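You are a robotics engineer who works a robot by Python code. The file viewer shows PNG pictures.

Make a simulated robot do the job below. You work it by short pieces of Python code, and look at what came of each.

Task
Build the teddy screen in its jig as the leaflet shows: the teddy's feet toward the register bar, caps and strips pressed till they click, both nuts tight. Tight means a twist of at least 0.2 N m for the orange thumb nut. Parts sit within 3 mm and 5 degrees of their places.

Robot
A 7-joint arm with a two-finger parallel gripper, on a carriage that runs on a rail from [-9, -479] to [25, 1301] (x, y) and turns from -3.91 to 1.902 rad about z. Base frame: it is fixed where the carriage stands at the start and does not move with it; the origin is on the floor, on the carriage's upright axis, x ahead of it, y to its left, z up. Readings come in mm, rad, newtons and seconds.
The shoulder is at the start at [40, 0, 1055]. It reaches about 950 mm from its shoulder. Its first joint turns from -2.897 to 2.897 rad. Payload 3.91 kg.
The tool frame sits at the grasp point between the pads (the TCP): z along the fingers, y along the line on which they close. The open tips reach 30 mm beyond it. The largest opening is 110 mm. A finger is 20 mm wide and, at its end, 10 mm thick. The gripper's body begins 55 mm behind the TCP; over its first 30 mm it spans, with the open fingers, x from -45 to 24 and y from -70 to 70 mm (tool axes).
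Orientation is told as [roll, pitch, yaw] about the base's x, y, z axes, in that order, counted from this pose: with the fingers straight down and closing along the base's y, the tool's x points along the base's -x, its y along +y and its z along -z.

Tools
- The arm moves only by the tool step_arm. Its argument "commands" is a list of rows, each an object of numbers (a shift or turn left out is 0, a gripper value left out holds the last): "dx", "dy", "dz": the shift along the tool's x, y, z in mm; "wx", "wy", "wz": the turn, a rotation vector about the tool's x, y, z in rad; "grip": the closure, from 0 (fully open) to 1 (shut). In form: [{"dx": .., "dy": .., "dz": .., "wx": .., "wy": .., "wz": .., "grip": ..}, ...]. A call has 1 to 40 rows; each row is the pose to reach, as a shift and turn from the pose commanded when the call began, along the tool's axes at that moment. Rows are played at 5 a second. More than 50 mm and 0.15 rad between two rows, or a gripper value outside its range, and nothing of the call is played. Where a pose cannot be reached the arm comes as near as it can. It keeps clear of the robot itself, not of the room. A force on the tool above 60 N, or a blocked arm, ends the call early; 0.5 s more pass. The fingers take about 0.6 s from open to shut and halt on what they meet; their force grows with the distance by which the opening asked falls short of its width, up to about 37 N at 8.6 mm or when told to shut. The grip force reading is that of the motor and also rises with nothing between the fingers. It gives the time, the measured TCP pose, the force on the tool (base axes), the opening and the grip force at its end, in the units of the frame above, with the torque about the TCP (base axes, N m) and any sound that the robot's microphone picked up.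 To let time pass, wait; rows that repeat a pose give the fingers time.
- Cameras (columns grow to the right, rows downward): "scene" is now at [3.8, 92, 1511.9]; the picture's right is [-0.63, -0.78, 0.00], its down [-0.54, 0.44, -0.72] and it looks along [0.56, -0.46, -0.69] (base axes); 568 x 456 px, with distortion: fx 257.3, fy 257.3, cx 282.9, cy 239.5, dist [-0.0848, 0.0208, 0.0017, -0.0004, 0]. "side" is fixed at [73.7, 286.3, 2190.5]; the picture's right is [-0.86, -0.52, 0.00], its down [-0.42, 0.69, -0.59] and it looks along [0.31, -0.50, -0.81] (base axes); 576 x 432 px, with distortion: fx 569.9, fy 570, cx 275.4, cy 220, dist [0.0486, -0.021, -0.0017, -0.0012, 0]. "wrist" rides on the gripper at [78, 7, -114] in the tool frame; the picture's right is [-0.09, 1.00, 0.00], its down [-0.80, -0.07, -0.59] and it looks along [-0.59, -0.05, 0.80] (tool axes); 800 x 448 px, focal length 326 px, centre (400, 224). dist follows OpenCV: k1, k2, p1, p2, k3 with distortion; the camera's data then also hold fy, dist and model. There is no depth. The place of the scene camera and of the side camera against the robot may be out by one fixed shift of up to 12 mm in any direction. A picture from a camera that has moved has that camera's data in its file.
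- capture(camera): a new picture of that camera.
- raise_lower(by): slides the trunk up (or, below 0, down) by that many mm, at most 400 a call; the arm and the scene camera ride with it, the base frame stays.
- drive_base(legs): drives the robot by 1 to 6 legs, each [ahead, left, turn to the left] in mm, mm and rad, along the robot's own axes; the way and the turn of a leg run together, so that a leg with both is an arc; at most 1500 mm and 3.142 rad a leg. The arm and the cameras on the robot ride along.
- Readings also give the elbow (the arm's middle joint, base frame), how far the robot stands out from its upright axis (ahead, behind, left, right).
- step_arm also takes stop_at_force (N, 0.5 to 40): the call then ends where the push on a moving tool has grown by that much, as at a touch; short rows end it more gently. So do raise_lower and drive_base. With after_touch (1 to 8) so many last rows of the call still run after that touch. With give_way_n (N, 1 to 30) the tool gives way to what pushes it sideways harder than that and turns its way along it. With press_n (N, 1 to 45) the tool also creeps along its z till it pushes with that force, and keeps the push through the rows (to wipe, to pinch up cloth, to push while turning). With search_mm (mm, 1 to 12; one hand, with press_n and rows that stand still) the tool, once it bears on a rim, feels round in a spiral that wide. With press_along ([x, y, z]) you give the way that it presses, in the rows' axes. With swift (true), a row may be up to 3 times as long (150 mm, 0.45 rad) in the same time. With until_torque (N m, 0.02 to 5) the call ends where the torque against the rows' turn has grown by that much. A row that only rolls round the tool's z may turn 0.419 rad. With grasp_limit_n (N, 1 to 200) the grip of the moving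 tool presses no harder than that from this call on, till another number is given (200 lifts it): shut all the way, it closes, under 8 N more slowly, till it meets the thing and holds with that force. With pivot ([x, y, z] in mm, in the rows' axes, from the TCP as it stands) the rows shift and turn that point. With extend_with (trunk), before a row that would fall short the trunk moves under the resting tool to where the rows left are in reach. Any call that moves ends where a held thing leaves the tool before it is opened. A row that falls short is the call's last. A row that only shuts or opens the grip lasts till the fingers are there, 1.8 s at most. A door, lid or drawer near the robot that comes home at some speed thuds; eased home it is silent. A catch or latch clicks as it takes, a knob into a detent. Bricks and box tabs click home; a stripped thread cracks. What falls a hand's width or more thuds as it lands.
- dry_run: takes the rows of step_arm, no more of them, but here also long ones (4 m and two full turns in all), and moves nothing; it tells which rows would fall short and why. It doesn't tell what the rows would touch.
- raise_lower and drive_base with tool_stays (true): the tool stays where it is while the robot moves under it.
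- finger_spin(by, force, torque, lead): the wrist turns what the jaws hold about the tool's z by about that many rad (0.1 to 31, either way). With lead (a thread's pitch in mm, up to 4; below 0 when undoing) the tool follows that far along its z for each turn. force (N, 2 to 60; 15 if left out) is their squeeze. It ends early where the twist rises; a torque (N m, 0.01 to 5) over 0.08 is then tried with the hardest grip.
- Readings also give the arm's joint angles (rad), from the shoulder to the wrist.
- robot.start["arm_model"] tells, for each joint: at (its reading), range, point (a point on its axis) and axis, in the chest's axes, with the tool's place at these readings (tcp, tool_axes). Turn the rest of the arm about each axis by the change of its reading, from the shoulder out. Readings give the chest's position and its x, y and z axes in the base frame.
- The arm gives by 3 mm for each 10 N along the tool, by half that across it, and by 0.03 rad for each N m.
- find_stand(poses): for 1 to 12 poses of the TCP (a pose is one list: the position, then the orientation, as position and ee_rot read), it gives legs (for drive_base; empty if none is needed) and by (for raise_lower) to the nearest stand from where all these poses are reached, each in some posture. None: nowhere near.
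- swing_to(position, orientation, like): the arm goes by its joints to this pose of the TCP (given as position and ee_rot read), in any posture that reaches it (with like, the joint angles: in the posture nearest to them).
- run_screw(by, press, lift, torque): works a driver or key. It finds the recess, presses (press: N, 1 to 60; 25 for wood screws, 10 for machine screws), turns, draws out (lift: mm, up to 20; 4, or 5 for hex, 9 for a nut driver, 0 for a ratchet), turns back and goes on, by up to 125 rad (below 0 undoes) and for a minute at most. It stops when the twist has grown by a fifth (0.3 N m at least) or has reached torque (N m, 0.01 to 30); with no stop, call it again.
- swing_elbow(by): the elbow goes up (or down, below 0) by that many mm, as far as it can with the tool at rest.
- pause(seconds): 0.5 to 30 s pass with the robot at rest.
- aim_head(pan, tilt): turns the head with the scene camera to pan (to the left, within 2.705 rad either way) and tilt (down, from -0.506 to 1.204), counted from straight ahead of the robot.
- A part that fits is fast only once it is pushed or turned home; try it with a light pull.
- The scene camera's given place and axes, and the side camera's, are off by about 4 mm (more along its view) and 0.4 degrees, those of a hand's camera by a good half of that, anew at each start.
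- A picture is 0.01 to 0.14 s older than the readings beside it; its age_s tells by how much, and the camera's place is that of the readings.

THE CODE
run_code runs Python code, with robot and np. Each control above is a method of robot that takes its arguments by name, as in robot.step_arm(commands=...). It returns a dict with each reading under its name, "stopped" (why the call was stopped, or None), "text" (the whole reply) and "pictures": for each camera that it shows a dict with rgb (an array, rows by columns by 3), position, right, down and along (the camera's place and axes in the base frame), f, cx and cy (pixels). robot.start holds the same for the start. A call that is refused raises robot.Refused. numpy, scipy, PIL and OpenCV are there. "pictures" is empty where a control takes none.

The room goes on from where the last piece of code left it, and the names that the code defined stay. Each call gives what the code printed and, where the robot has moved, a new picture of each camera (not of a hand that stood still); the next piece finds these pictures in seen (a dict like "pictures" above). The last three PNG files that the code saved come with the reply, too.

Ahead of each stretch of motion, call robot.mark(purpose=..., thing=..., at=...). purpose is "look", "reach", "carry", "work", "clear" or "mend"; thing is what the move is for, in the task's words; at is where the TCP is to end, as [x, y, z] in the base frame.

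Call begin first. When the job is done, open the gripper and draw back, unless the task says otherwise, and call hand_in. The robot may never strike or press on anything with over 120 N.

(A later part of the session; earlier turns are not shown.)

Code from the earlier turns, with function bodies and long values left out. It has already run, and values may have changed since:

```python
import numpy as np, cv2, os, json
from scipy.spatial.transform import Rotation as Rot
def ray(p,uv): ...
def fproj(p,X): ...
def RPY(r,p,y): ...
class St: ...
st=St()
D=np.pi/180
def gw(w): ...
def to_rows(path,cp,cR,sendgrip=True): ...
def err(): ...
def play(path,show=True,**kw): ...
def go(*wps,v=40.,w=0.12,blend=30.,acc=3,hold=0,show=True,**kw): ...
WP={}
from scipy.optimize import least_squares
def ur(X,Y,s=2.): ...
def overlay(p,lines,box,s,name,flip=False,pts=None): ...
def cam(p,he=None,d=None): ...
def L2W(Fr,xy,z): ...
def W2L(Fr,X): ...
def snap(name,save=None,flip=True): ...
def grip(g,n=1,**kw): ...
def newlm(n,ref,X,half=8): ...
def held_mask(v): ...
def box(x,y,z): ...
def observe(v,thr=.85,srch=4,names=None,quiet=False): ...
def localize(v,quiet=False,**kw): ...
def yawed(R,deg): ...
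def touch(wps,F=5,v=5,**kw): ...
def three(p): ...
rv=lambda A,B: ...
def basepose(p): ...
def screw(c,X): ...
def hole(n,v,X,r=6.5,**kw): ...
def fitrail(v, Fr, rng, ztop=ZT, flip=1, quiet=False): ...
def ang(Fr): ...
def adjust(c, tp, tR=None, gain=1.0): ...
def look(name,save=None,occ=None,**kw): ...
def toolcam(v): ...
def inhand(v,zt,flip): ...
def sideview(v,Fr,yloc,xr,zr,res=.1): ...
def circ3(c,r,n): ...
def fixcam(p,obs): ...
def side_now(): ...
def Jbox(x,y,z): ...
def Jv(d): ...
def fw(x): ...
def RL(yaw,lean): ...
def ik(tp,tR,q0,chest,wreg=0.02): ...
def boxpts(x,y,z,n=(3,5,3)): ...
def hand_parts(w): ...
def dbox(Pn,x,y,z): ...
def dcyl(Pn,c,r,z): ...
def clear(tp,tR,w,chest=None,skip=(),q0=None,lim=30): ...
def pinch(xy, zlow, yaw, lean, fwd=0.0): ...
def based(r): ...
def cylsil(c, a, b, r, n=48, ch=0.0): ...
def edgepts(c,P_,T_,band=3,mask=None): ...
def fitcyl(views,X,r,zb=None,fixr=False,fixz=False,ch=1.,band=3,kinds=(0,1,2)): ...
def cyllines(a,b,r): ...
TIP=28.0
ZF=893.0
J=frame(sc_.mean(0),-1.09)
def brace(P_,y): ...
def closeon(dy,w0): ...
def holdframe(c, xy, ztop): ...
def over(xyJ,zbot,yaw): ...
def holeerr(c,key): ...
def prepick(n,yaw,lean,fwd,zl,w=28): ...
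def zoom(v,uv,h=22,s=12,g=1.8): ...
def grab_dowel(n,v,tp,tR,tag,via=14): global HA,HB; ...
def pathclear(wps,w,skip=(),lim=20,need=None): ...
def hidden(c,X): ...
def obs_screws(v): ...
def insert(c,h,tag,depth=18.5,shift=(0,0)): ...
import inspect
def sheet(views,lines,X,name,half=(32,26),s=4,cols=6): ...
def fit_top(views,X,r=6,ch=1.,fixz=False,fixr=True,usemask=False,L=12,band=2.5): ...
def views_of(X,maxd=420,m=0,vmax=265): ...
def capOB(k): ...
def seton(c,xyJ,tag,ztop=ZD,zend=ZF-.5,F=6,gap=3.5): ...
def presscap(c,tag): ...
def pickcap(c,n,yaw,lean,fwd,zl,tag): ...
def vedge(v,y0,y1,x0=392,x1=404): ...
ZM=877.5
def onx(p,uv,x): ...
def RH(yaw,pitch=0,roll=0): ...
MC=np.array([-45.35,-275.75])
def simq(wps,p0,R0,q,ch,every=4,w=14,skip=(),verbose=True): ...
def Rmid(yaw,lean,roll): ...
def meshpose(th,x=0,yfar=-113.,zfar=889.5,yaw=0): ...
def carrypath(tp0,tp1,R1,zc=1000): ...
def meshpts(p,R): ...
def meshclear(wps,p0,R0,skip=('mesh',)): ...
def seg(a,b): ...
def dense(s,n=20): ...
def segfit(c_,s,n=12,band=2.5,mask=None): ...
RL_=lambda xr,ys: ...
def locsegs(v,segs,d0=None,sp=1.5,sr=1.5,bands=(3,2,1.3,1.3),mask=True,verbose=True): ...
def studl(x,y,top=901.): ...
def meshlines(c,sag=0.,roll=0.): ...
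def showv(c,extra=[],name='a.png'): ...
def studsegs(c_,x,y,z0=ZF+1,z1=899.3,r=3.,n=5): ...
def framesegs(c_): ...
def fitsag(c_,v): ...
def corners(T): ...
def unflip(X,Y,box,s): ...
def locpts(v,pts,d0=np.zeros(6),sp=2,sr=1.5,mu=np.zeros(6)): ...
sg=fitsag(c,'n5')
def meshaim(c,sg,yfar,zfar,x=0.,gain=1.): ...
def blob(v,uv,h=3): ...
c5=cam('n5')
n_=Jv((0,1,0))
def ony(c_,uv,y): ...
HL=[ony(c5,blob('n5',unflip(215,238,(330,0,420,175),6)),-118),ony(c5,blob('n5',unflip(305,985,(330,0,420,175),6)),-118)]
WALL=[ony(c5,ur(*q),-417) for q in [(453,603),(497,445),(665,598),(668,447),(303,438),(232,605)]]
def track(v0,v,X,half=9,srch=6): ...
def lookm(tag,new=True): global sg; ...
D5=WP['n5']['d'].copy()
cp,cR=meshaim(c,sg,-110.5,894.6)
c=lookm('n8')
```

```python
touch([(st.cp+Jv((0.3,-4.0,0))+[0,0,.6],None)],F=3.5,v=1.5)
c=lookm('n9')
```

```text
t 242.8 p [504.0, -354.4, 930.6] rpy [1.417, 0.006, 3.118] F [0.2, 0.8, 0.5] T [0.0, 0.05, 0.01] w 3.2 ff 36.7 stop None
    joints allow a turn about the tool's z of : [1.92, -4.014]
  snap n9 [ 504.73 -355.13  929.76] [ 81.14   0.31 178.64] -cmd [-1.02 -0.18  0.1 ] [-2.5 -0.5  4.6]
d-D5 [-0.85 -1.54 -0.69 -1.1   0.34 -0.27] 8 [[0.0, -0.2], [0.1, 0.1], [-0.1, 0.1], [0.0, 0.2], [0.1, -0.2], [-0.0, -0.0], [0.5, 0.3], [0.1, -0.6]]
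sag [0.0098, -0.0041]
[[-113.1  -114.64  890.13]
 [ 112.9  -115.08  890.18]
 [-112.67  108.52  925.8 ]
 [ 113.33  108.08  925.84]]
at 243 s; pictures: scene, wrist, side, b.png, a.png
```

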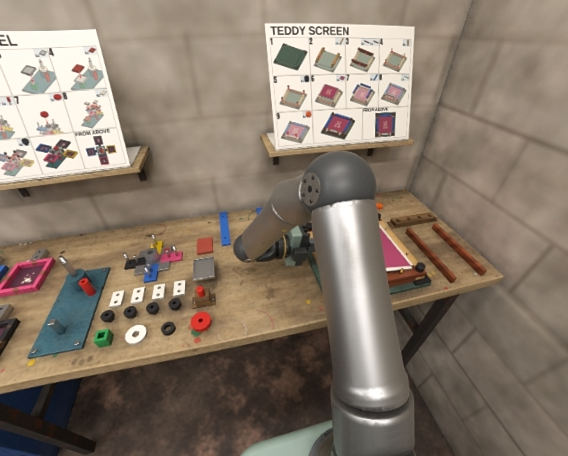

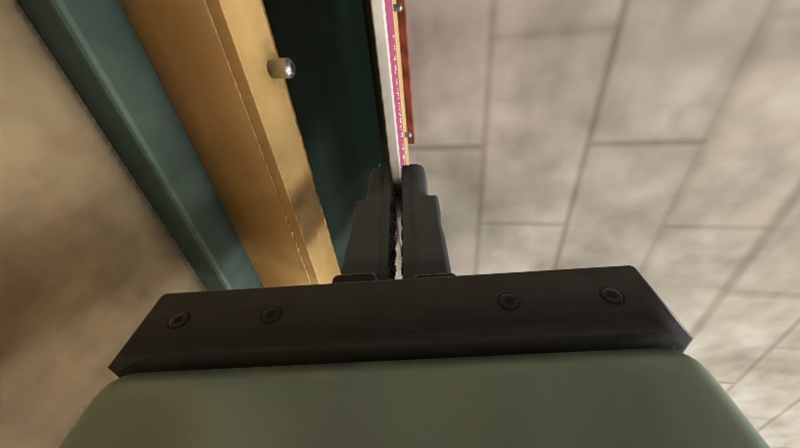

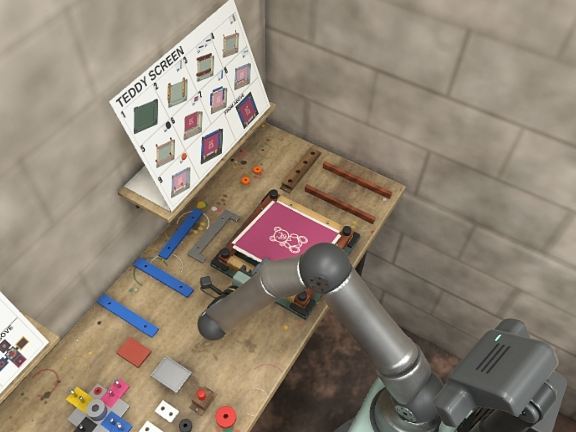

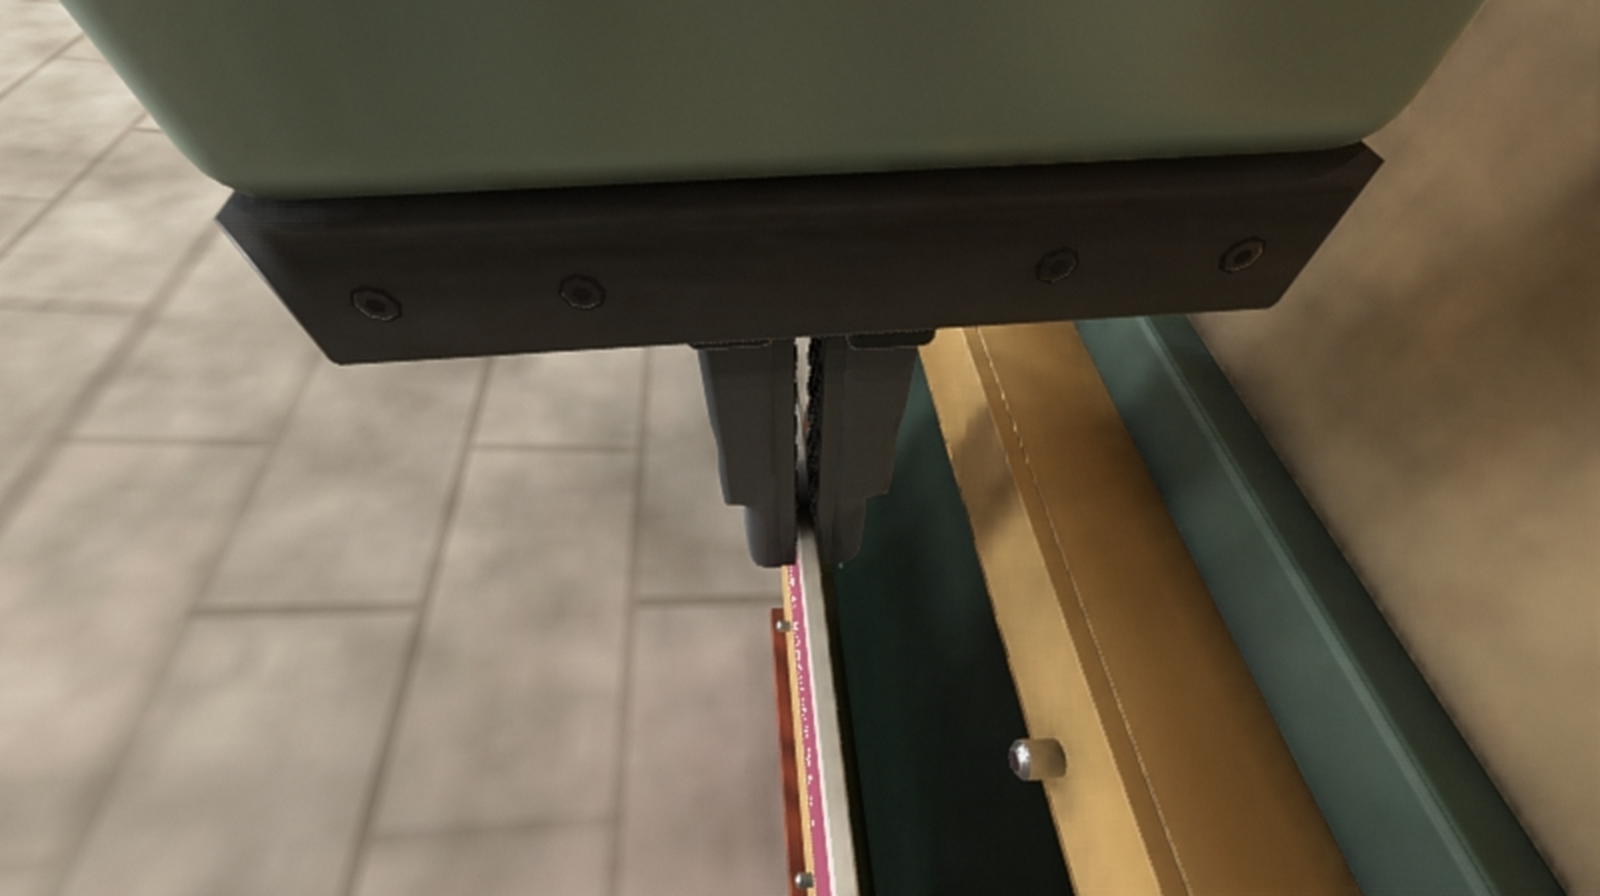

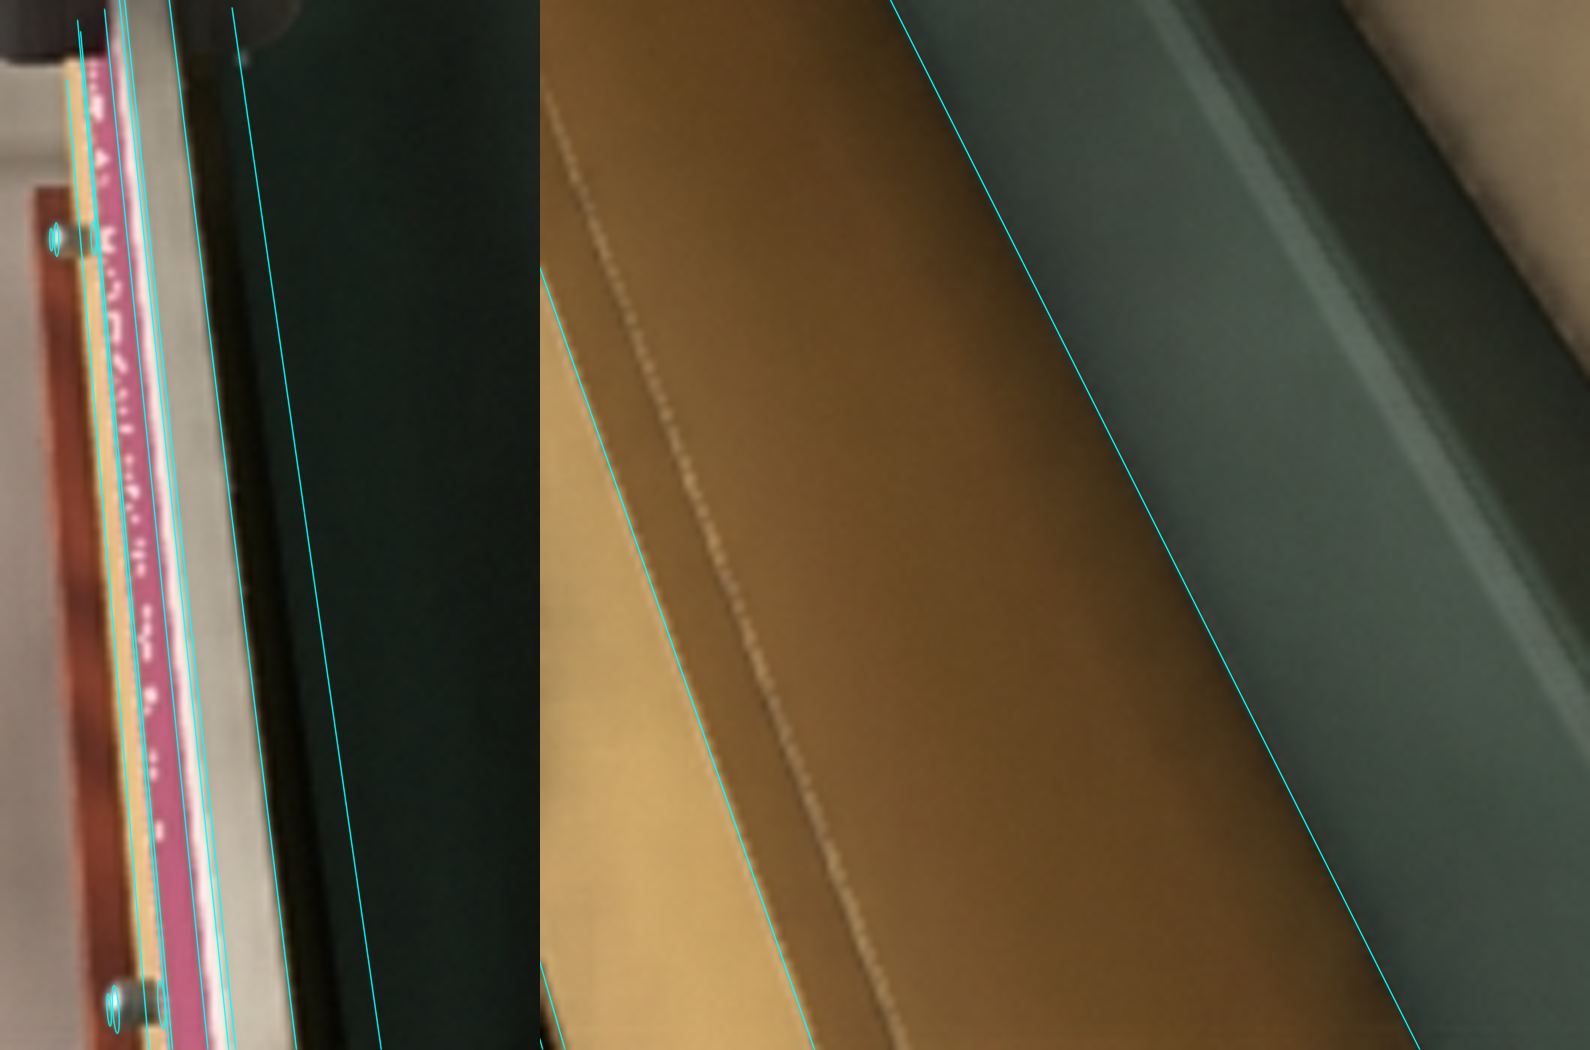

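```python
touch([(st.cp+Jv((0,-2.4,0)),None)],F=2.5,v=1.2,)
c=lookm('n10')
```

```text
t 244.0 p [503.2, -355.7, 928.7] rpy [1.418, 0.006, 3.118] F [0.4, 0.9, 0.3] T [0.03, 0.1, 0.05] w 3.2 ff 37.1 stop stopped in row 3: the force on the tool changed by as much as was asked; the commanded pose now lies on the row's line, as far along as the tool got
    joints allow a turn about the tool's z of : [1.92, -4.014]
    stopped in row 3 : the force on the tool changed by as much as was asked; the commanded pose now lies on the row's line, as far along as the tool got
  snap n10 [ 503.89 -356.23  929.19] [ 81.14   0.31 178.61] -cmd [ 0.69 -0.53  0.49] [-2.5 -0.6  4.2]
d-D5 [-0.28 -1.05  0.08 -0.22  0.59  0.46] 8 [[-0.1, -0.1], [-0.0, 0.2], [-0.1, 0.0], [-0.1, 0.1], [0.3, -0.2], [0.1, -0.3], [0.3, 0.4], [0.1, -0.8]]
sag [0.0104, -0.0047]
[[-113.28 -115.25  890.09]
 [ 112.72 -115.59  889.95]
 [-112.92  107.87  926.09]
 [ 113.08  107.52  925.95]]
at 244 s; pictures: scene, wrist, side, b.png, a.png
```

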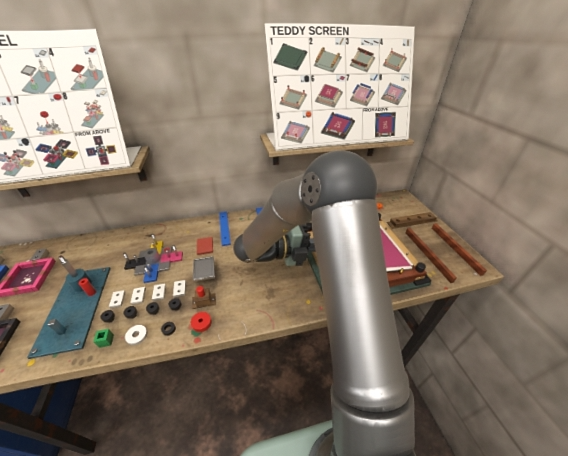

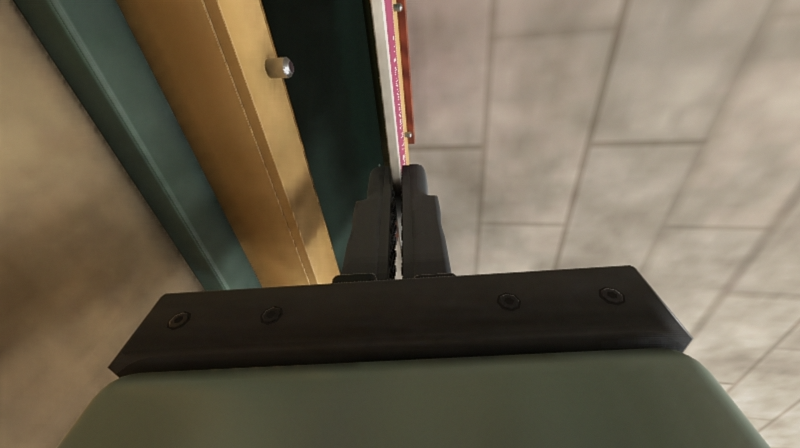

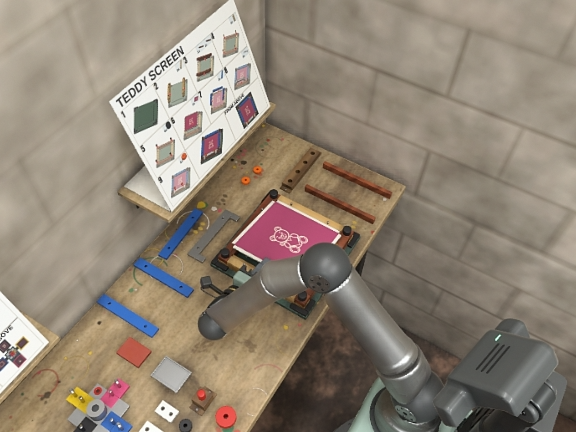

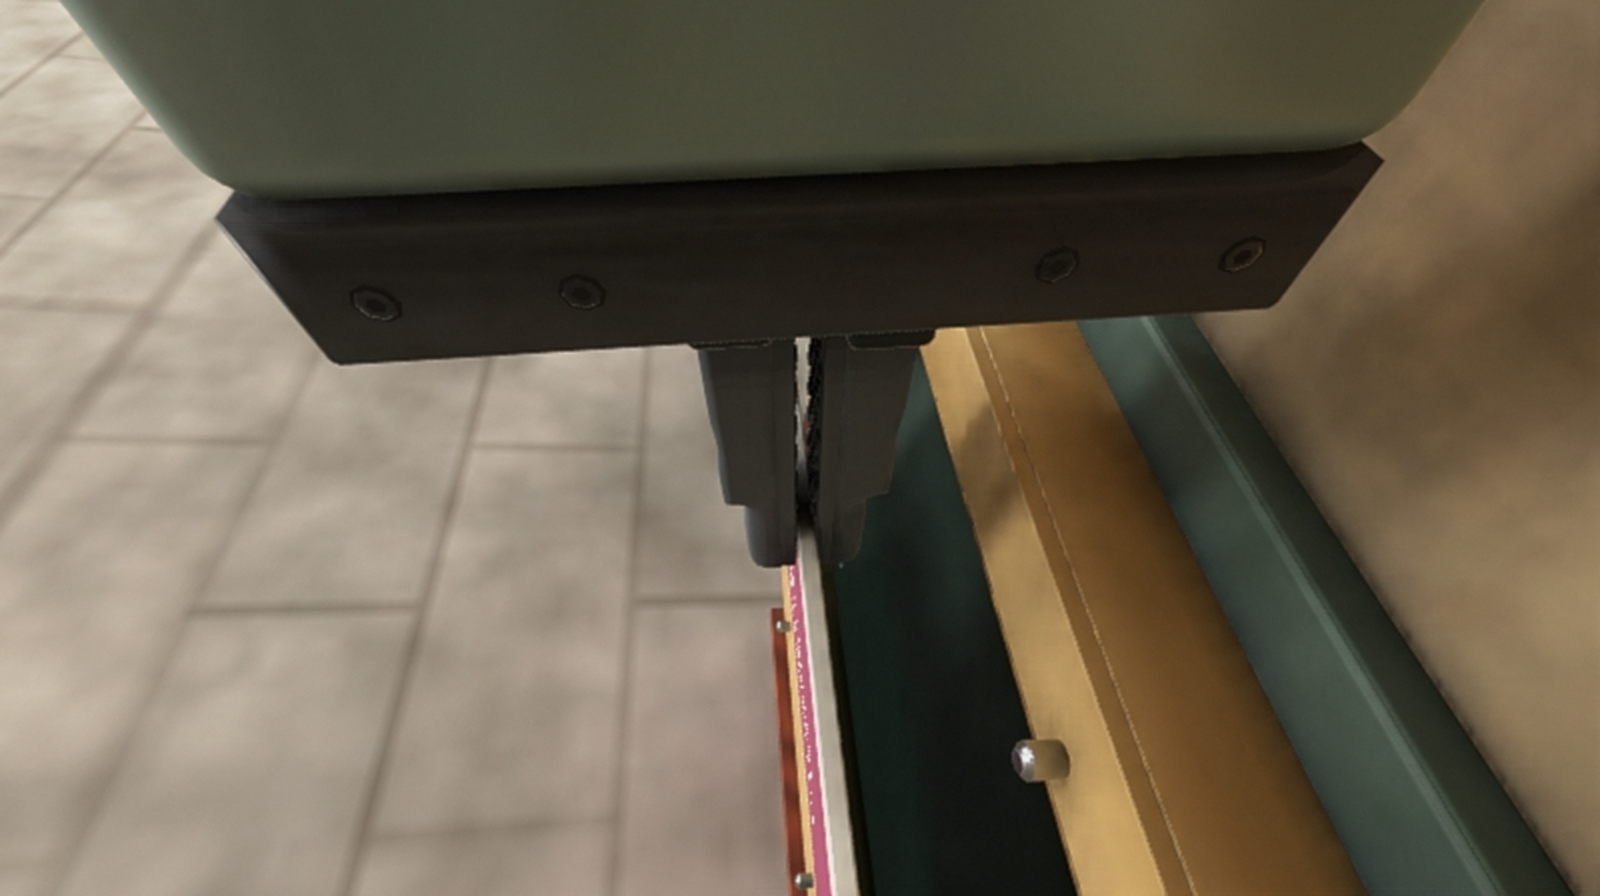

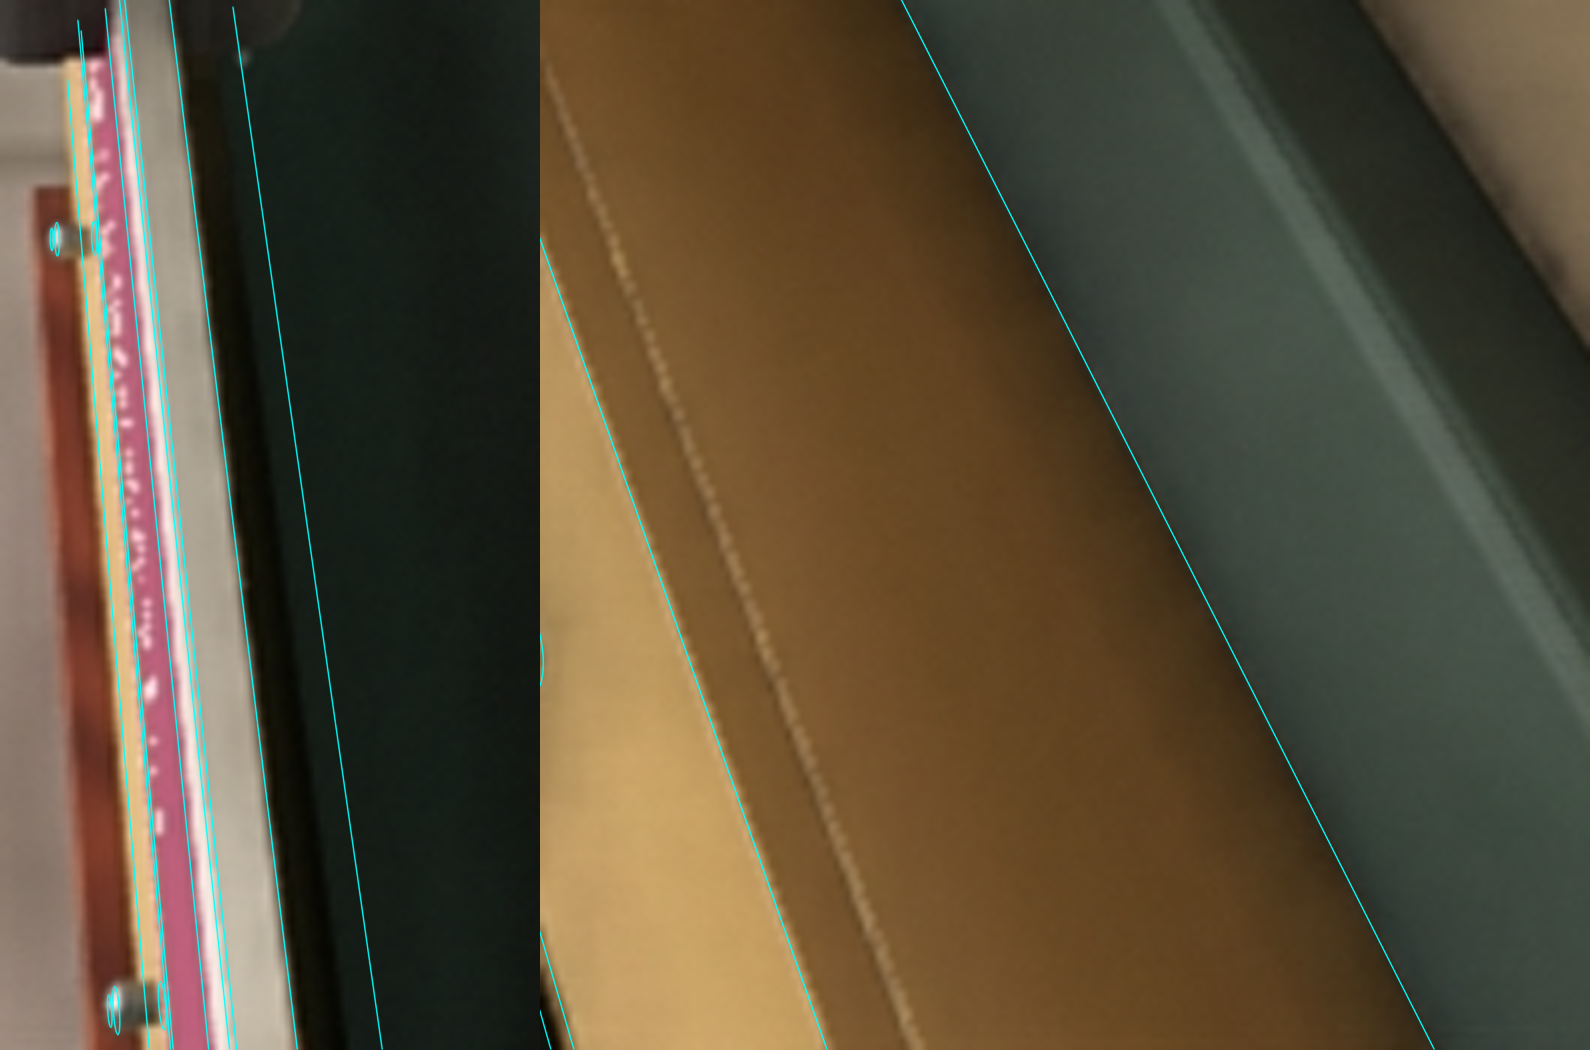

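```python
ZE=13.2
E0=st.cp+st.cR@[0,-7,ZE]; R0=st.cR.copy()
def relpose(th,w,dE): 
    R=R0@Rot.from_rotvec([(th-9)*D,0,0]).as_matrix(); return E0+dE-R@[0,-w/2,ZE],R,gw(w)
print(relpose(48,28,np.zeros(3))[1][:,2])
n=11; S=np.array([0,.04,.12,.23,.35,.48,.61,.74,.85,.94,1.])
path=[(st.cp,st.cR,gw(14)),(st.cp,st.cR,gw(14))]+[relpose(9+39*s,14+14*min(1,s*1.3),Jv((0,.5*s,0))+[0,0,-5*s]) for s in S[1:]]
rr=robot.dry_run(commands=to_rows(path,st.cp,st.cR)); print(rr['text']); assert 'every row' in rr['text']
print([clear(p_,R_,110*(1-g_))[0][:2] for p_,R_,g_ in path[1::3]])
robot.mark(purpose='carry',thing='mesh',at=path[-1][0].round(1).tolist())
play(path)
p=snap('n11','b.png'); p['occ']=[]
```

```text
[-0.02 -0.67 -0.74]
every row is in reach
[[(10, 'fing', 'frame'), (18, 'body', 'bench')], [(9, 'fing', 'frame')], [(6, 'fing', 'frame')], [(3, 'fing', 'frame')]]
t 247.1 p [504.6, -368.7, 934.2] rpy [0.733, 0.006, 3.116] F [-0.4, 0.3, -1.0] T [-0.04, 0.01, -0.01] w 27.2 ff 0.0 stop None
    joints allow a turn about the tool's z of : [2.443, -3.84]
   meas-cmd [1.82 0.01 0.3 ] [-0.0377, 0.0825, 3.1184] q [0.431, 0.435, 0.585, 1.908, 2.107, -1.26, 0.7] elbow [216.5, -312.8, 1283.1] chest [-3.0, -250.7, 954.5]
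  snap n11 [ 505.56 -369.38  934.04] [38.96 -1.19  1.32] -cmd [ 2.79 -0.67  0.14] [-0.5 -1.8 26.3]
at 247 s; pictures: scene, wrist, side, b.png
```

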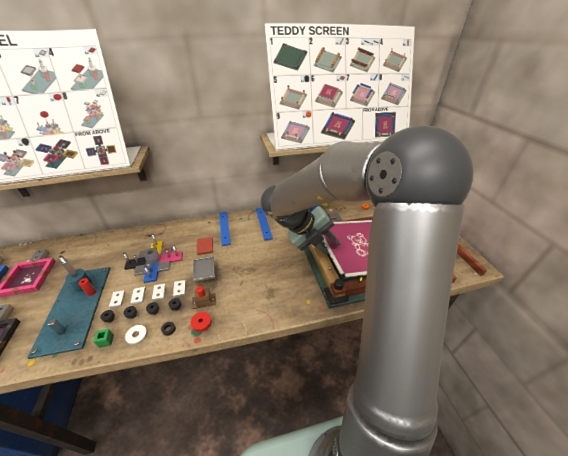

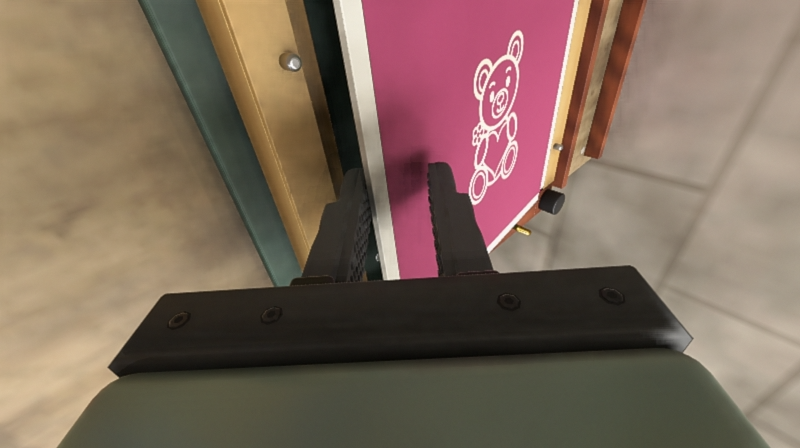

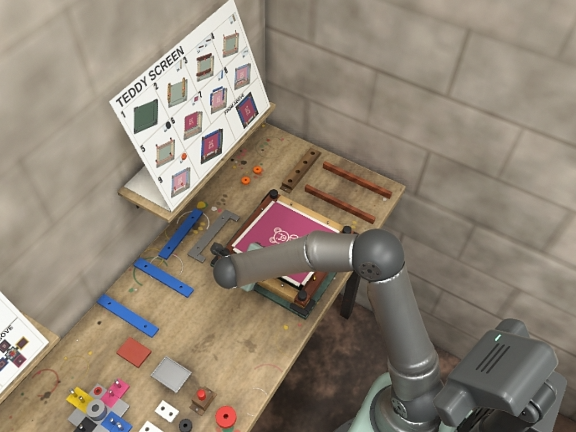

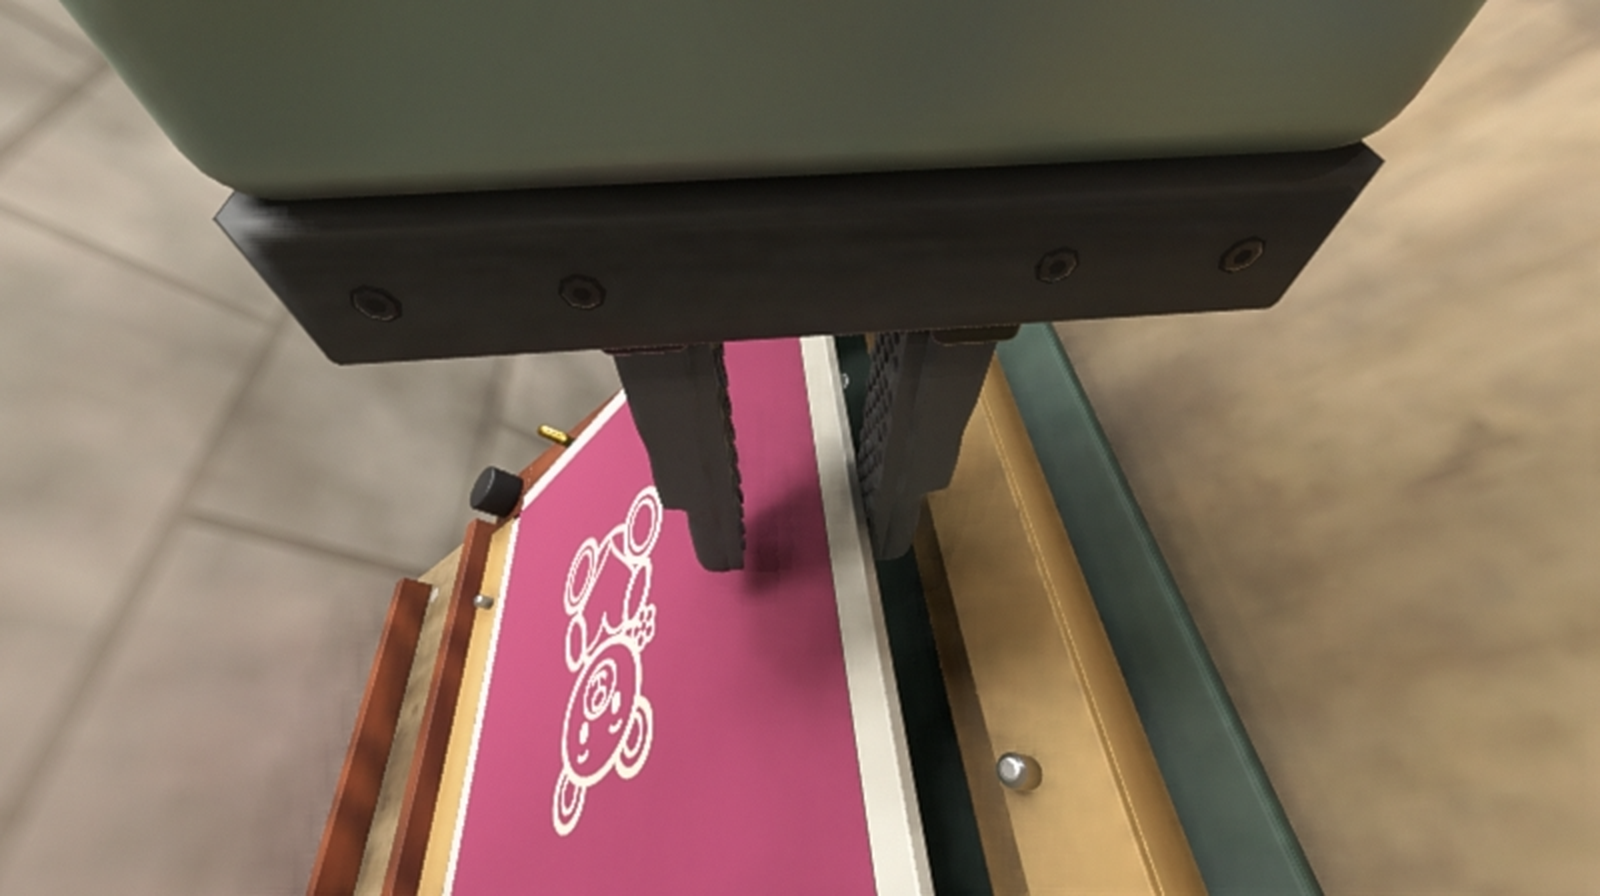

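```python
Rrel0=R0.copy(); R0=np.diag([-1.,1,-1])
st.R=RPY(*st.r['ee_rot']); WP['n11']['tR']=st.R.copy(); WP['n11'].pop('bp3',None)
def relpose(th,w,dE): 
    R=Rrel0@Rot.from_rotvec([(th-9)*D,0,0]).as_matrix(); return E0+dE-R@[0,-w/2,ZE],R,gw(w)
print(err(),basepose(WP['n11'])[0])
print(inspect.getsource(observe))
import types
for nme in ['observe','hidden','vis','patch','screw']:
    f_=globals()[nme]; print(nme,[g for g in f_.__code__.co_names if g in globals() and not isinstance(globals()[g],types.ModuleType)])
```

```text
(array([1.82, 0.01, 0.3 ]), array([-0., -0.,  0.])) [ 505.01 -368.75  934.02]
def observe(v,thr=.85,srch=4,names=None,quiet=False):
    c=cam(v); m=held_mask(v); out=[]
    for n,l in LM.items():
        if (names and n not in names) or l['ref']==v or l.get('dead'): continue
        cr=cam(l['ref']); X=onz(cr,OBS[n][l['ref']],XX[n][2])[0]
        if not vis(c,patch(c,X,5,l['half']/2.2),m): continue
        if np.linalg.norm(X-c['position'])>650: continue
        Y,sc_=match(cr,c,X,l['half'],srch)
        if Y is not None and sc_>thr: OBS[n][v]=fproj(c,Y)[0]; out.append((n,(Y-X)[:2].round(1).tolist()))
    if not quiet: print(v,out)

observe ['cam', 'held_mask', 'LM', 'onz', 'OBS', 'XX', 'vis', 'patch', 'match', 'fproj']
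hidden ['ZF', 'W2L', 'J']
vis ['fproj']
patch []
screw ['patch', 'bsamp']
at 247 s; pictures: none, as the robot has not moved
```

```python
v='n11'
pts=[(L2W(J,(60,120),901),ur(1012,769)),(L2W(J,(-60,-120),897),ur(484,602)),(L2W(J,(-120,-60),903),ur(555,435))]
d0=locpts(v,pts,mu=np.array([0,-1.5,1,0,0,0])); WP[v]['d']=d0; c=cam(v)
def fsegs2(c_):
    return [(seg((-20,134.8,ZF-.2),(70,134.8,ZF-.2)),12),(seg((15,114.2,ZF-.1),(72,114.2,ZF-.1)),10),(seg((15,105.2,889.6),(72,105.2,889.6)),10),(seg((-50,-134.8,ZF-.2),(50,-134.8,ZF-.2)),12)]+studsegs(c_,60,120,z1=897)+studsegs(c_,-60,-120,z1=898)+studsegs(c_,-120,-60,z0=897,z1=908)+studsegs(c_,-120,-120,z0=896,z1=907,r=11.75)
c=locsegs(v,fsegs2(c),d0=d0,sp=3,sr=1.5,bands=(2,1.5,1.3))
print(W2L(J,c['t']),c['t'][2])
# mesh pose: far bottom edge on the ledge; unknown x offset, yaw, y of far edge, tilt
ref=cam('e2')
def MT(x):
    R=Rot.from_rotvec([0,0,x[1]]).as_matrix()@np.c_[Jv((1,0,0)),Jv((0,1,0)),[0,0,1.]]@Rot.from_rotvec([x[3],0,0]).as_matrix()
    o=L2W(J,(x[0],x[2]),889.8)
    return lambda P_:(np.array(P_,float)+[0,113,0])@R.T+o
def src(P_): # mesh coords (as placed) -> where that point lay on the risers
    P_=np.array(P_,float); return L2W(J,np.c_[MC[0]-P_[:,1],MC[1]+P_[:,0]],ZM-.3)
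g=np.stack(np.meshgrid(np.arange(-52,52,.7),np.arange(-38,38,.7),indexing='ij'),-1).reshape(-1,2); G3=np.c_[g,np.full(len(g),2.8)]
def gs(c_,X,sig): 
    uv=fproj(c_,X).astype(np.float32); return cv2.remap(cv2.GaussianBlur(c_['rgb'][...,1].astype(np.float32),(0,0),sig),uv[None,:,0],uv[None,:,1],cv2.INTER_CUBIC)[0]
def fitmesh(v,x,fixy=True,segs=None):
    c_=cam(v); m=held_mask(v); x=np.array(x,float)
    for sig,band in ((2,3),(1.2,2),(.8,1.3)):
        A=gs(ref,src(G3),sig); uv=fproj(c_,MT(x)(G3)); ok=(m[np.clip(uv[:,1].astype(int),0,447),np.clip(uv[:,0].astype(int),0,799)]>0)&(uv[:,1]>2); A=(A[ok]-A[ok].mean())/A[ok].std()
        E=[segfit(c_,MT(x)(s),14,band,m)[1:] for s in segs]
        def f(y):
            B=gs(c_,MT(y)(G3[ok]),sig); B=(B-B.mean())/B.std()
            return np.concatenate([(A-B)*.15]+[((fproj(c_,dense(MT(y)(s),14))-e)*nr).sum(1)*w*2 for s,(e,nr,w) in zip(segs,E)]+[[(y[2]-x[2])*(3 if fixy else .01)]])
        s_=least_squares(f,x,x_scale=[1,.005,1,.005],diff_step=None,jac=lambda y:np.stack([(f(y+h_)-f(y-h_))/(2*h_.sum()) for h_ in np.diag([.1,5e-4,.1,5e-4])],1)); x=s_.x
    P_=MT(x)([(-113,-113,0),(113,-113,0),(-113,113,0),(113,113,0)]); print(x.round(4).tolist(),ok.mean().round(2)); print(np.c_[W2L(J,P_),P_[:,2]]); return x
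msegs=[[(-30,104,3.1),(70,104,3.1)],[(20,113,0),(70,113,0)],[(-95,-104,3),(60,-104,3)],[(-104,-95,3),(-104,-25,3)]]
xm=fitmesh(v,(0,0,-114,.115),segs=msegs); xm2=fitmesh(v,xm,False,segs=msegs)
overlay(c,[dense(s) for s,n_2 in fsegs2(c)]+[dense(MT(xm)(s)) for s in msegs],(220,0,620,280),4,'a.png',flip=True);
print('tip corner',W2L(J,c['t']+c['R']@[0,-27.2/2-10,TIP]),(c['t']+c['R']@[0,-27.2/2-10,TIP])[2])
```

```text
[-1.48 -3.06 -1.   -0.47 -1.21 -1.9 ] [ 0.2 -0.2  2.1  1.5 -2.8 -0.9 -0.7 -0.8 -1.  -0.3 -0.8 -1.3]
d [-1.78 -3.16 -2.69 -5.96 -0.14 -2.94] +- [0.13 0.19 0.58 2.04 1.34 0.37]
res [(0.46, 9.6), (-0.53, 10.0), (0.03, 9.9), (0.04, 12.0), (-0.34, 3.5), (0.18, 5.0), (-0.39, 5.0), (0.11, 5.0), (-0.15, 5.0), (0.45, 5.0), (-0.09, 5.0), (0.33, 5.0)]
[  0.56 106.66] 931.3349284628003
[0.7572, -0.0087, -113.0158, 0.122] 0.9
[[-112.24 -112.03  889.8 ]
 [ 113.75 -114.    889.8 ]
 [-110.28  112.28  917.3 ]
 [ 115.71  110.31  917.3 ]]
[0.7593, -0.0087, -112.9809, 0.1221] 0.9
[[-112.24 -112.    889.8 ]
 [ 113.76 -113.97  889.8 ]
 [-110.28  112.31  917.34]
 [ 115.71  110.34  917.34]]
tip corner [  0.81 105.24] 894.7442162967242
at 247 s; pictures: a.png
```

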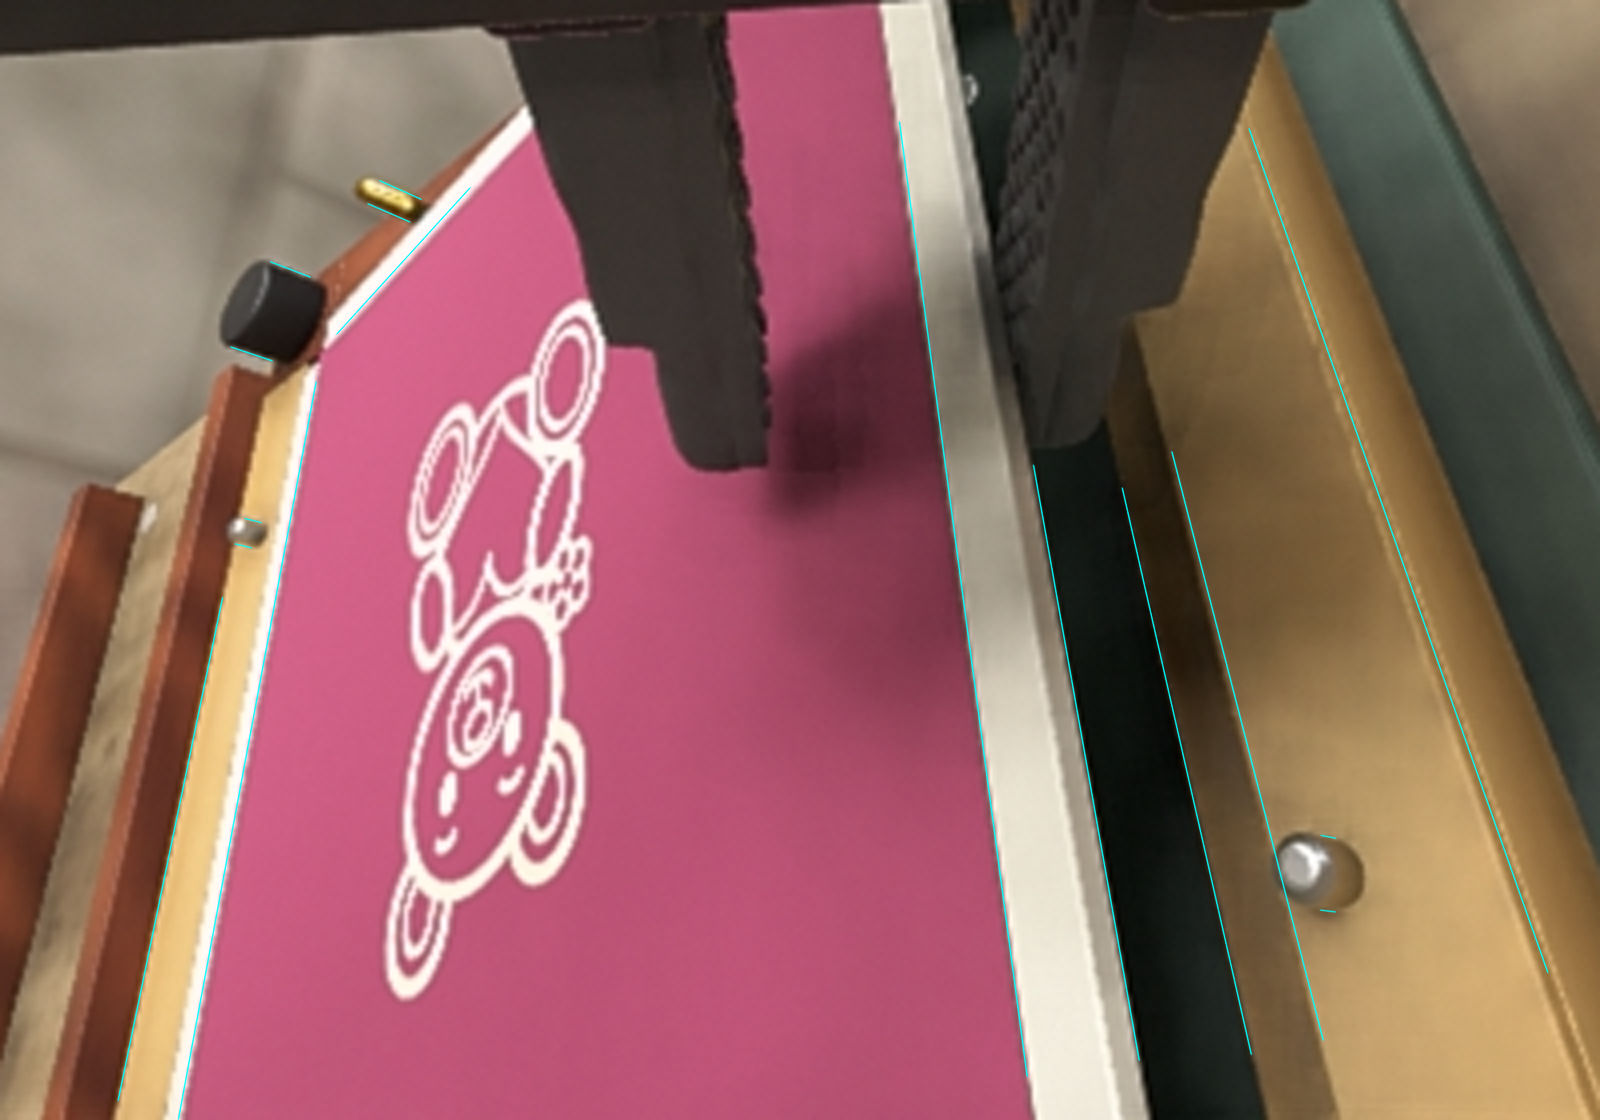

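```python
go((st.cp+Jv((-2.5,0,0)),None),v=1.5,acc=1)
def lookm2(v,xm):
    p=snap(v,'b.png'); p['occ']=[]; p['d']=WP['n11']['d'].copy(); c=cam(v)
    c=locsegs(v,fsegs2(c),d0=p['d'],sp=3,sr=1.5,bands=(3,2,1.5,1.3)); print(W2L(J,c['t']),c['t'][2])
    xm=fitmesh(v,xm,False,segs=msegs)
    overlay(c,[dense(s) for s,n_2 in fsegs2(c)]+[dense(MT(xm)(s)) for s in msegs],(220,0,620,280),4,'a.png',flip=True); return c,xm
c,xm=lookm2('n12',(.5,-.002,-113.5,.122))
```

```text
t 248.0 p [503.6, -369.8, 933.1] rpy [0.735, 0.008, 3.116] F [0.1, -0.4, 0.1] T [-0.02, 0.0, 0.01] w 27.2 ff 0.4 stop None
    joints allow a turn about the tool's z of : [2.443, -3.84]
   meas-cmd [ 3.32 -1.14 -0.8 ] [-0.0021, -0.0032, 0.0028] q [0.431, 0.431, 0.583, 1.916, 2.107, -1.257, 0.702] elbow [212.3, -314.2, 1287.2] chest [-3.2, -250.8, 954.5]
  snap n12 [ 502.64 -369.47  933.51] [ 42.1    0.45 178.51] -cmd [ 2.37 -0.81 -0.39] [-1.8 -3.   2.4]
d [-1.66 -3.02 -3.05 -6.04 -0.23 -3.55] +- [0.12 0.18 0.55 1.95 1.37 0.37]
res [(0.4, 10.0), (-0.51, 10.0), (0.04, 10.0), (0.04, 11.0), (-0.46, 3.0), (0.17, 5.0), (-0.5, 5.0), (0.1, 5.0), (-0.16, 5.0), (0.52, 5.0), (-0.07, 5.0), (0.33, 5.0)]
[ -1.67 106.04] 930.4590866884719
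[0.0161, -0.0088, -112.84, 0.1222] 0.91
[[-112.98 -111.85  889.8 ]
 [ 113.01 -113.83  889.8 ]
 [-111.01  112.46  917.35]
 [ 114.99  110.47  917.35]]
at 248 s; pictures: scene, wrist, side, b.png, a.png
```

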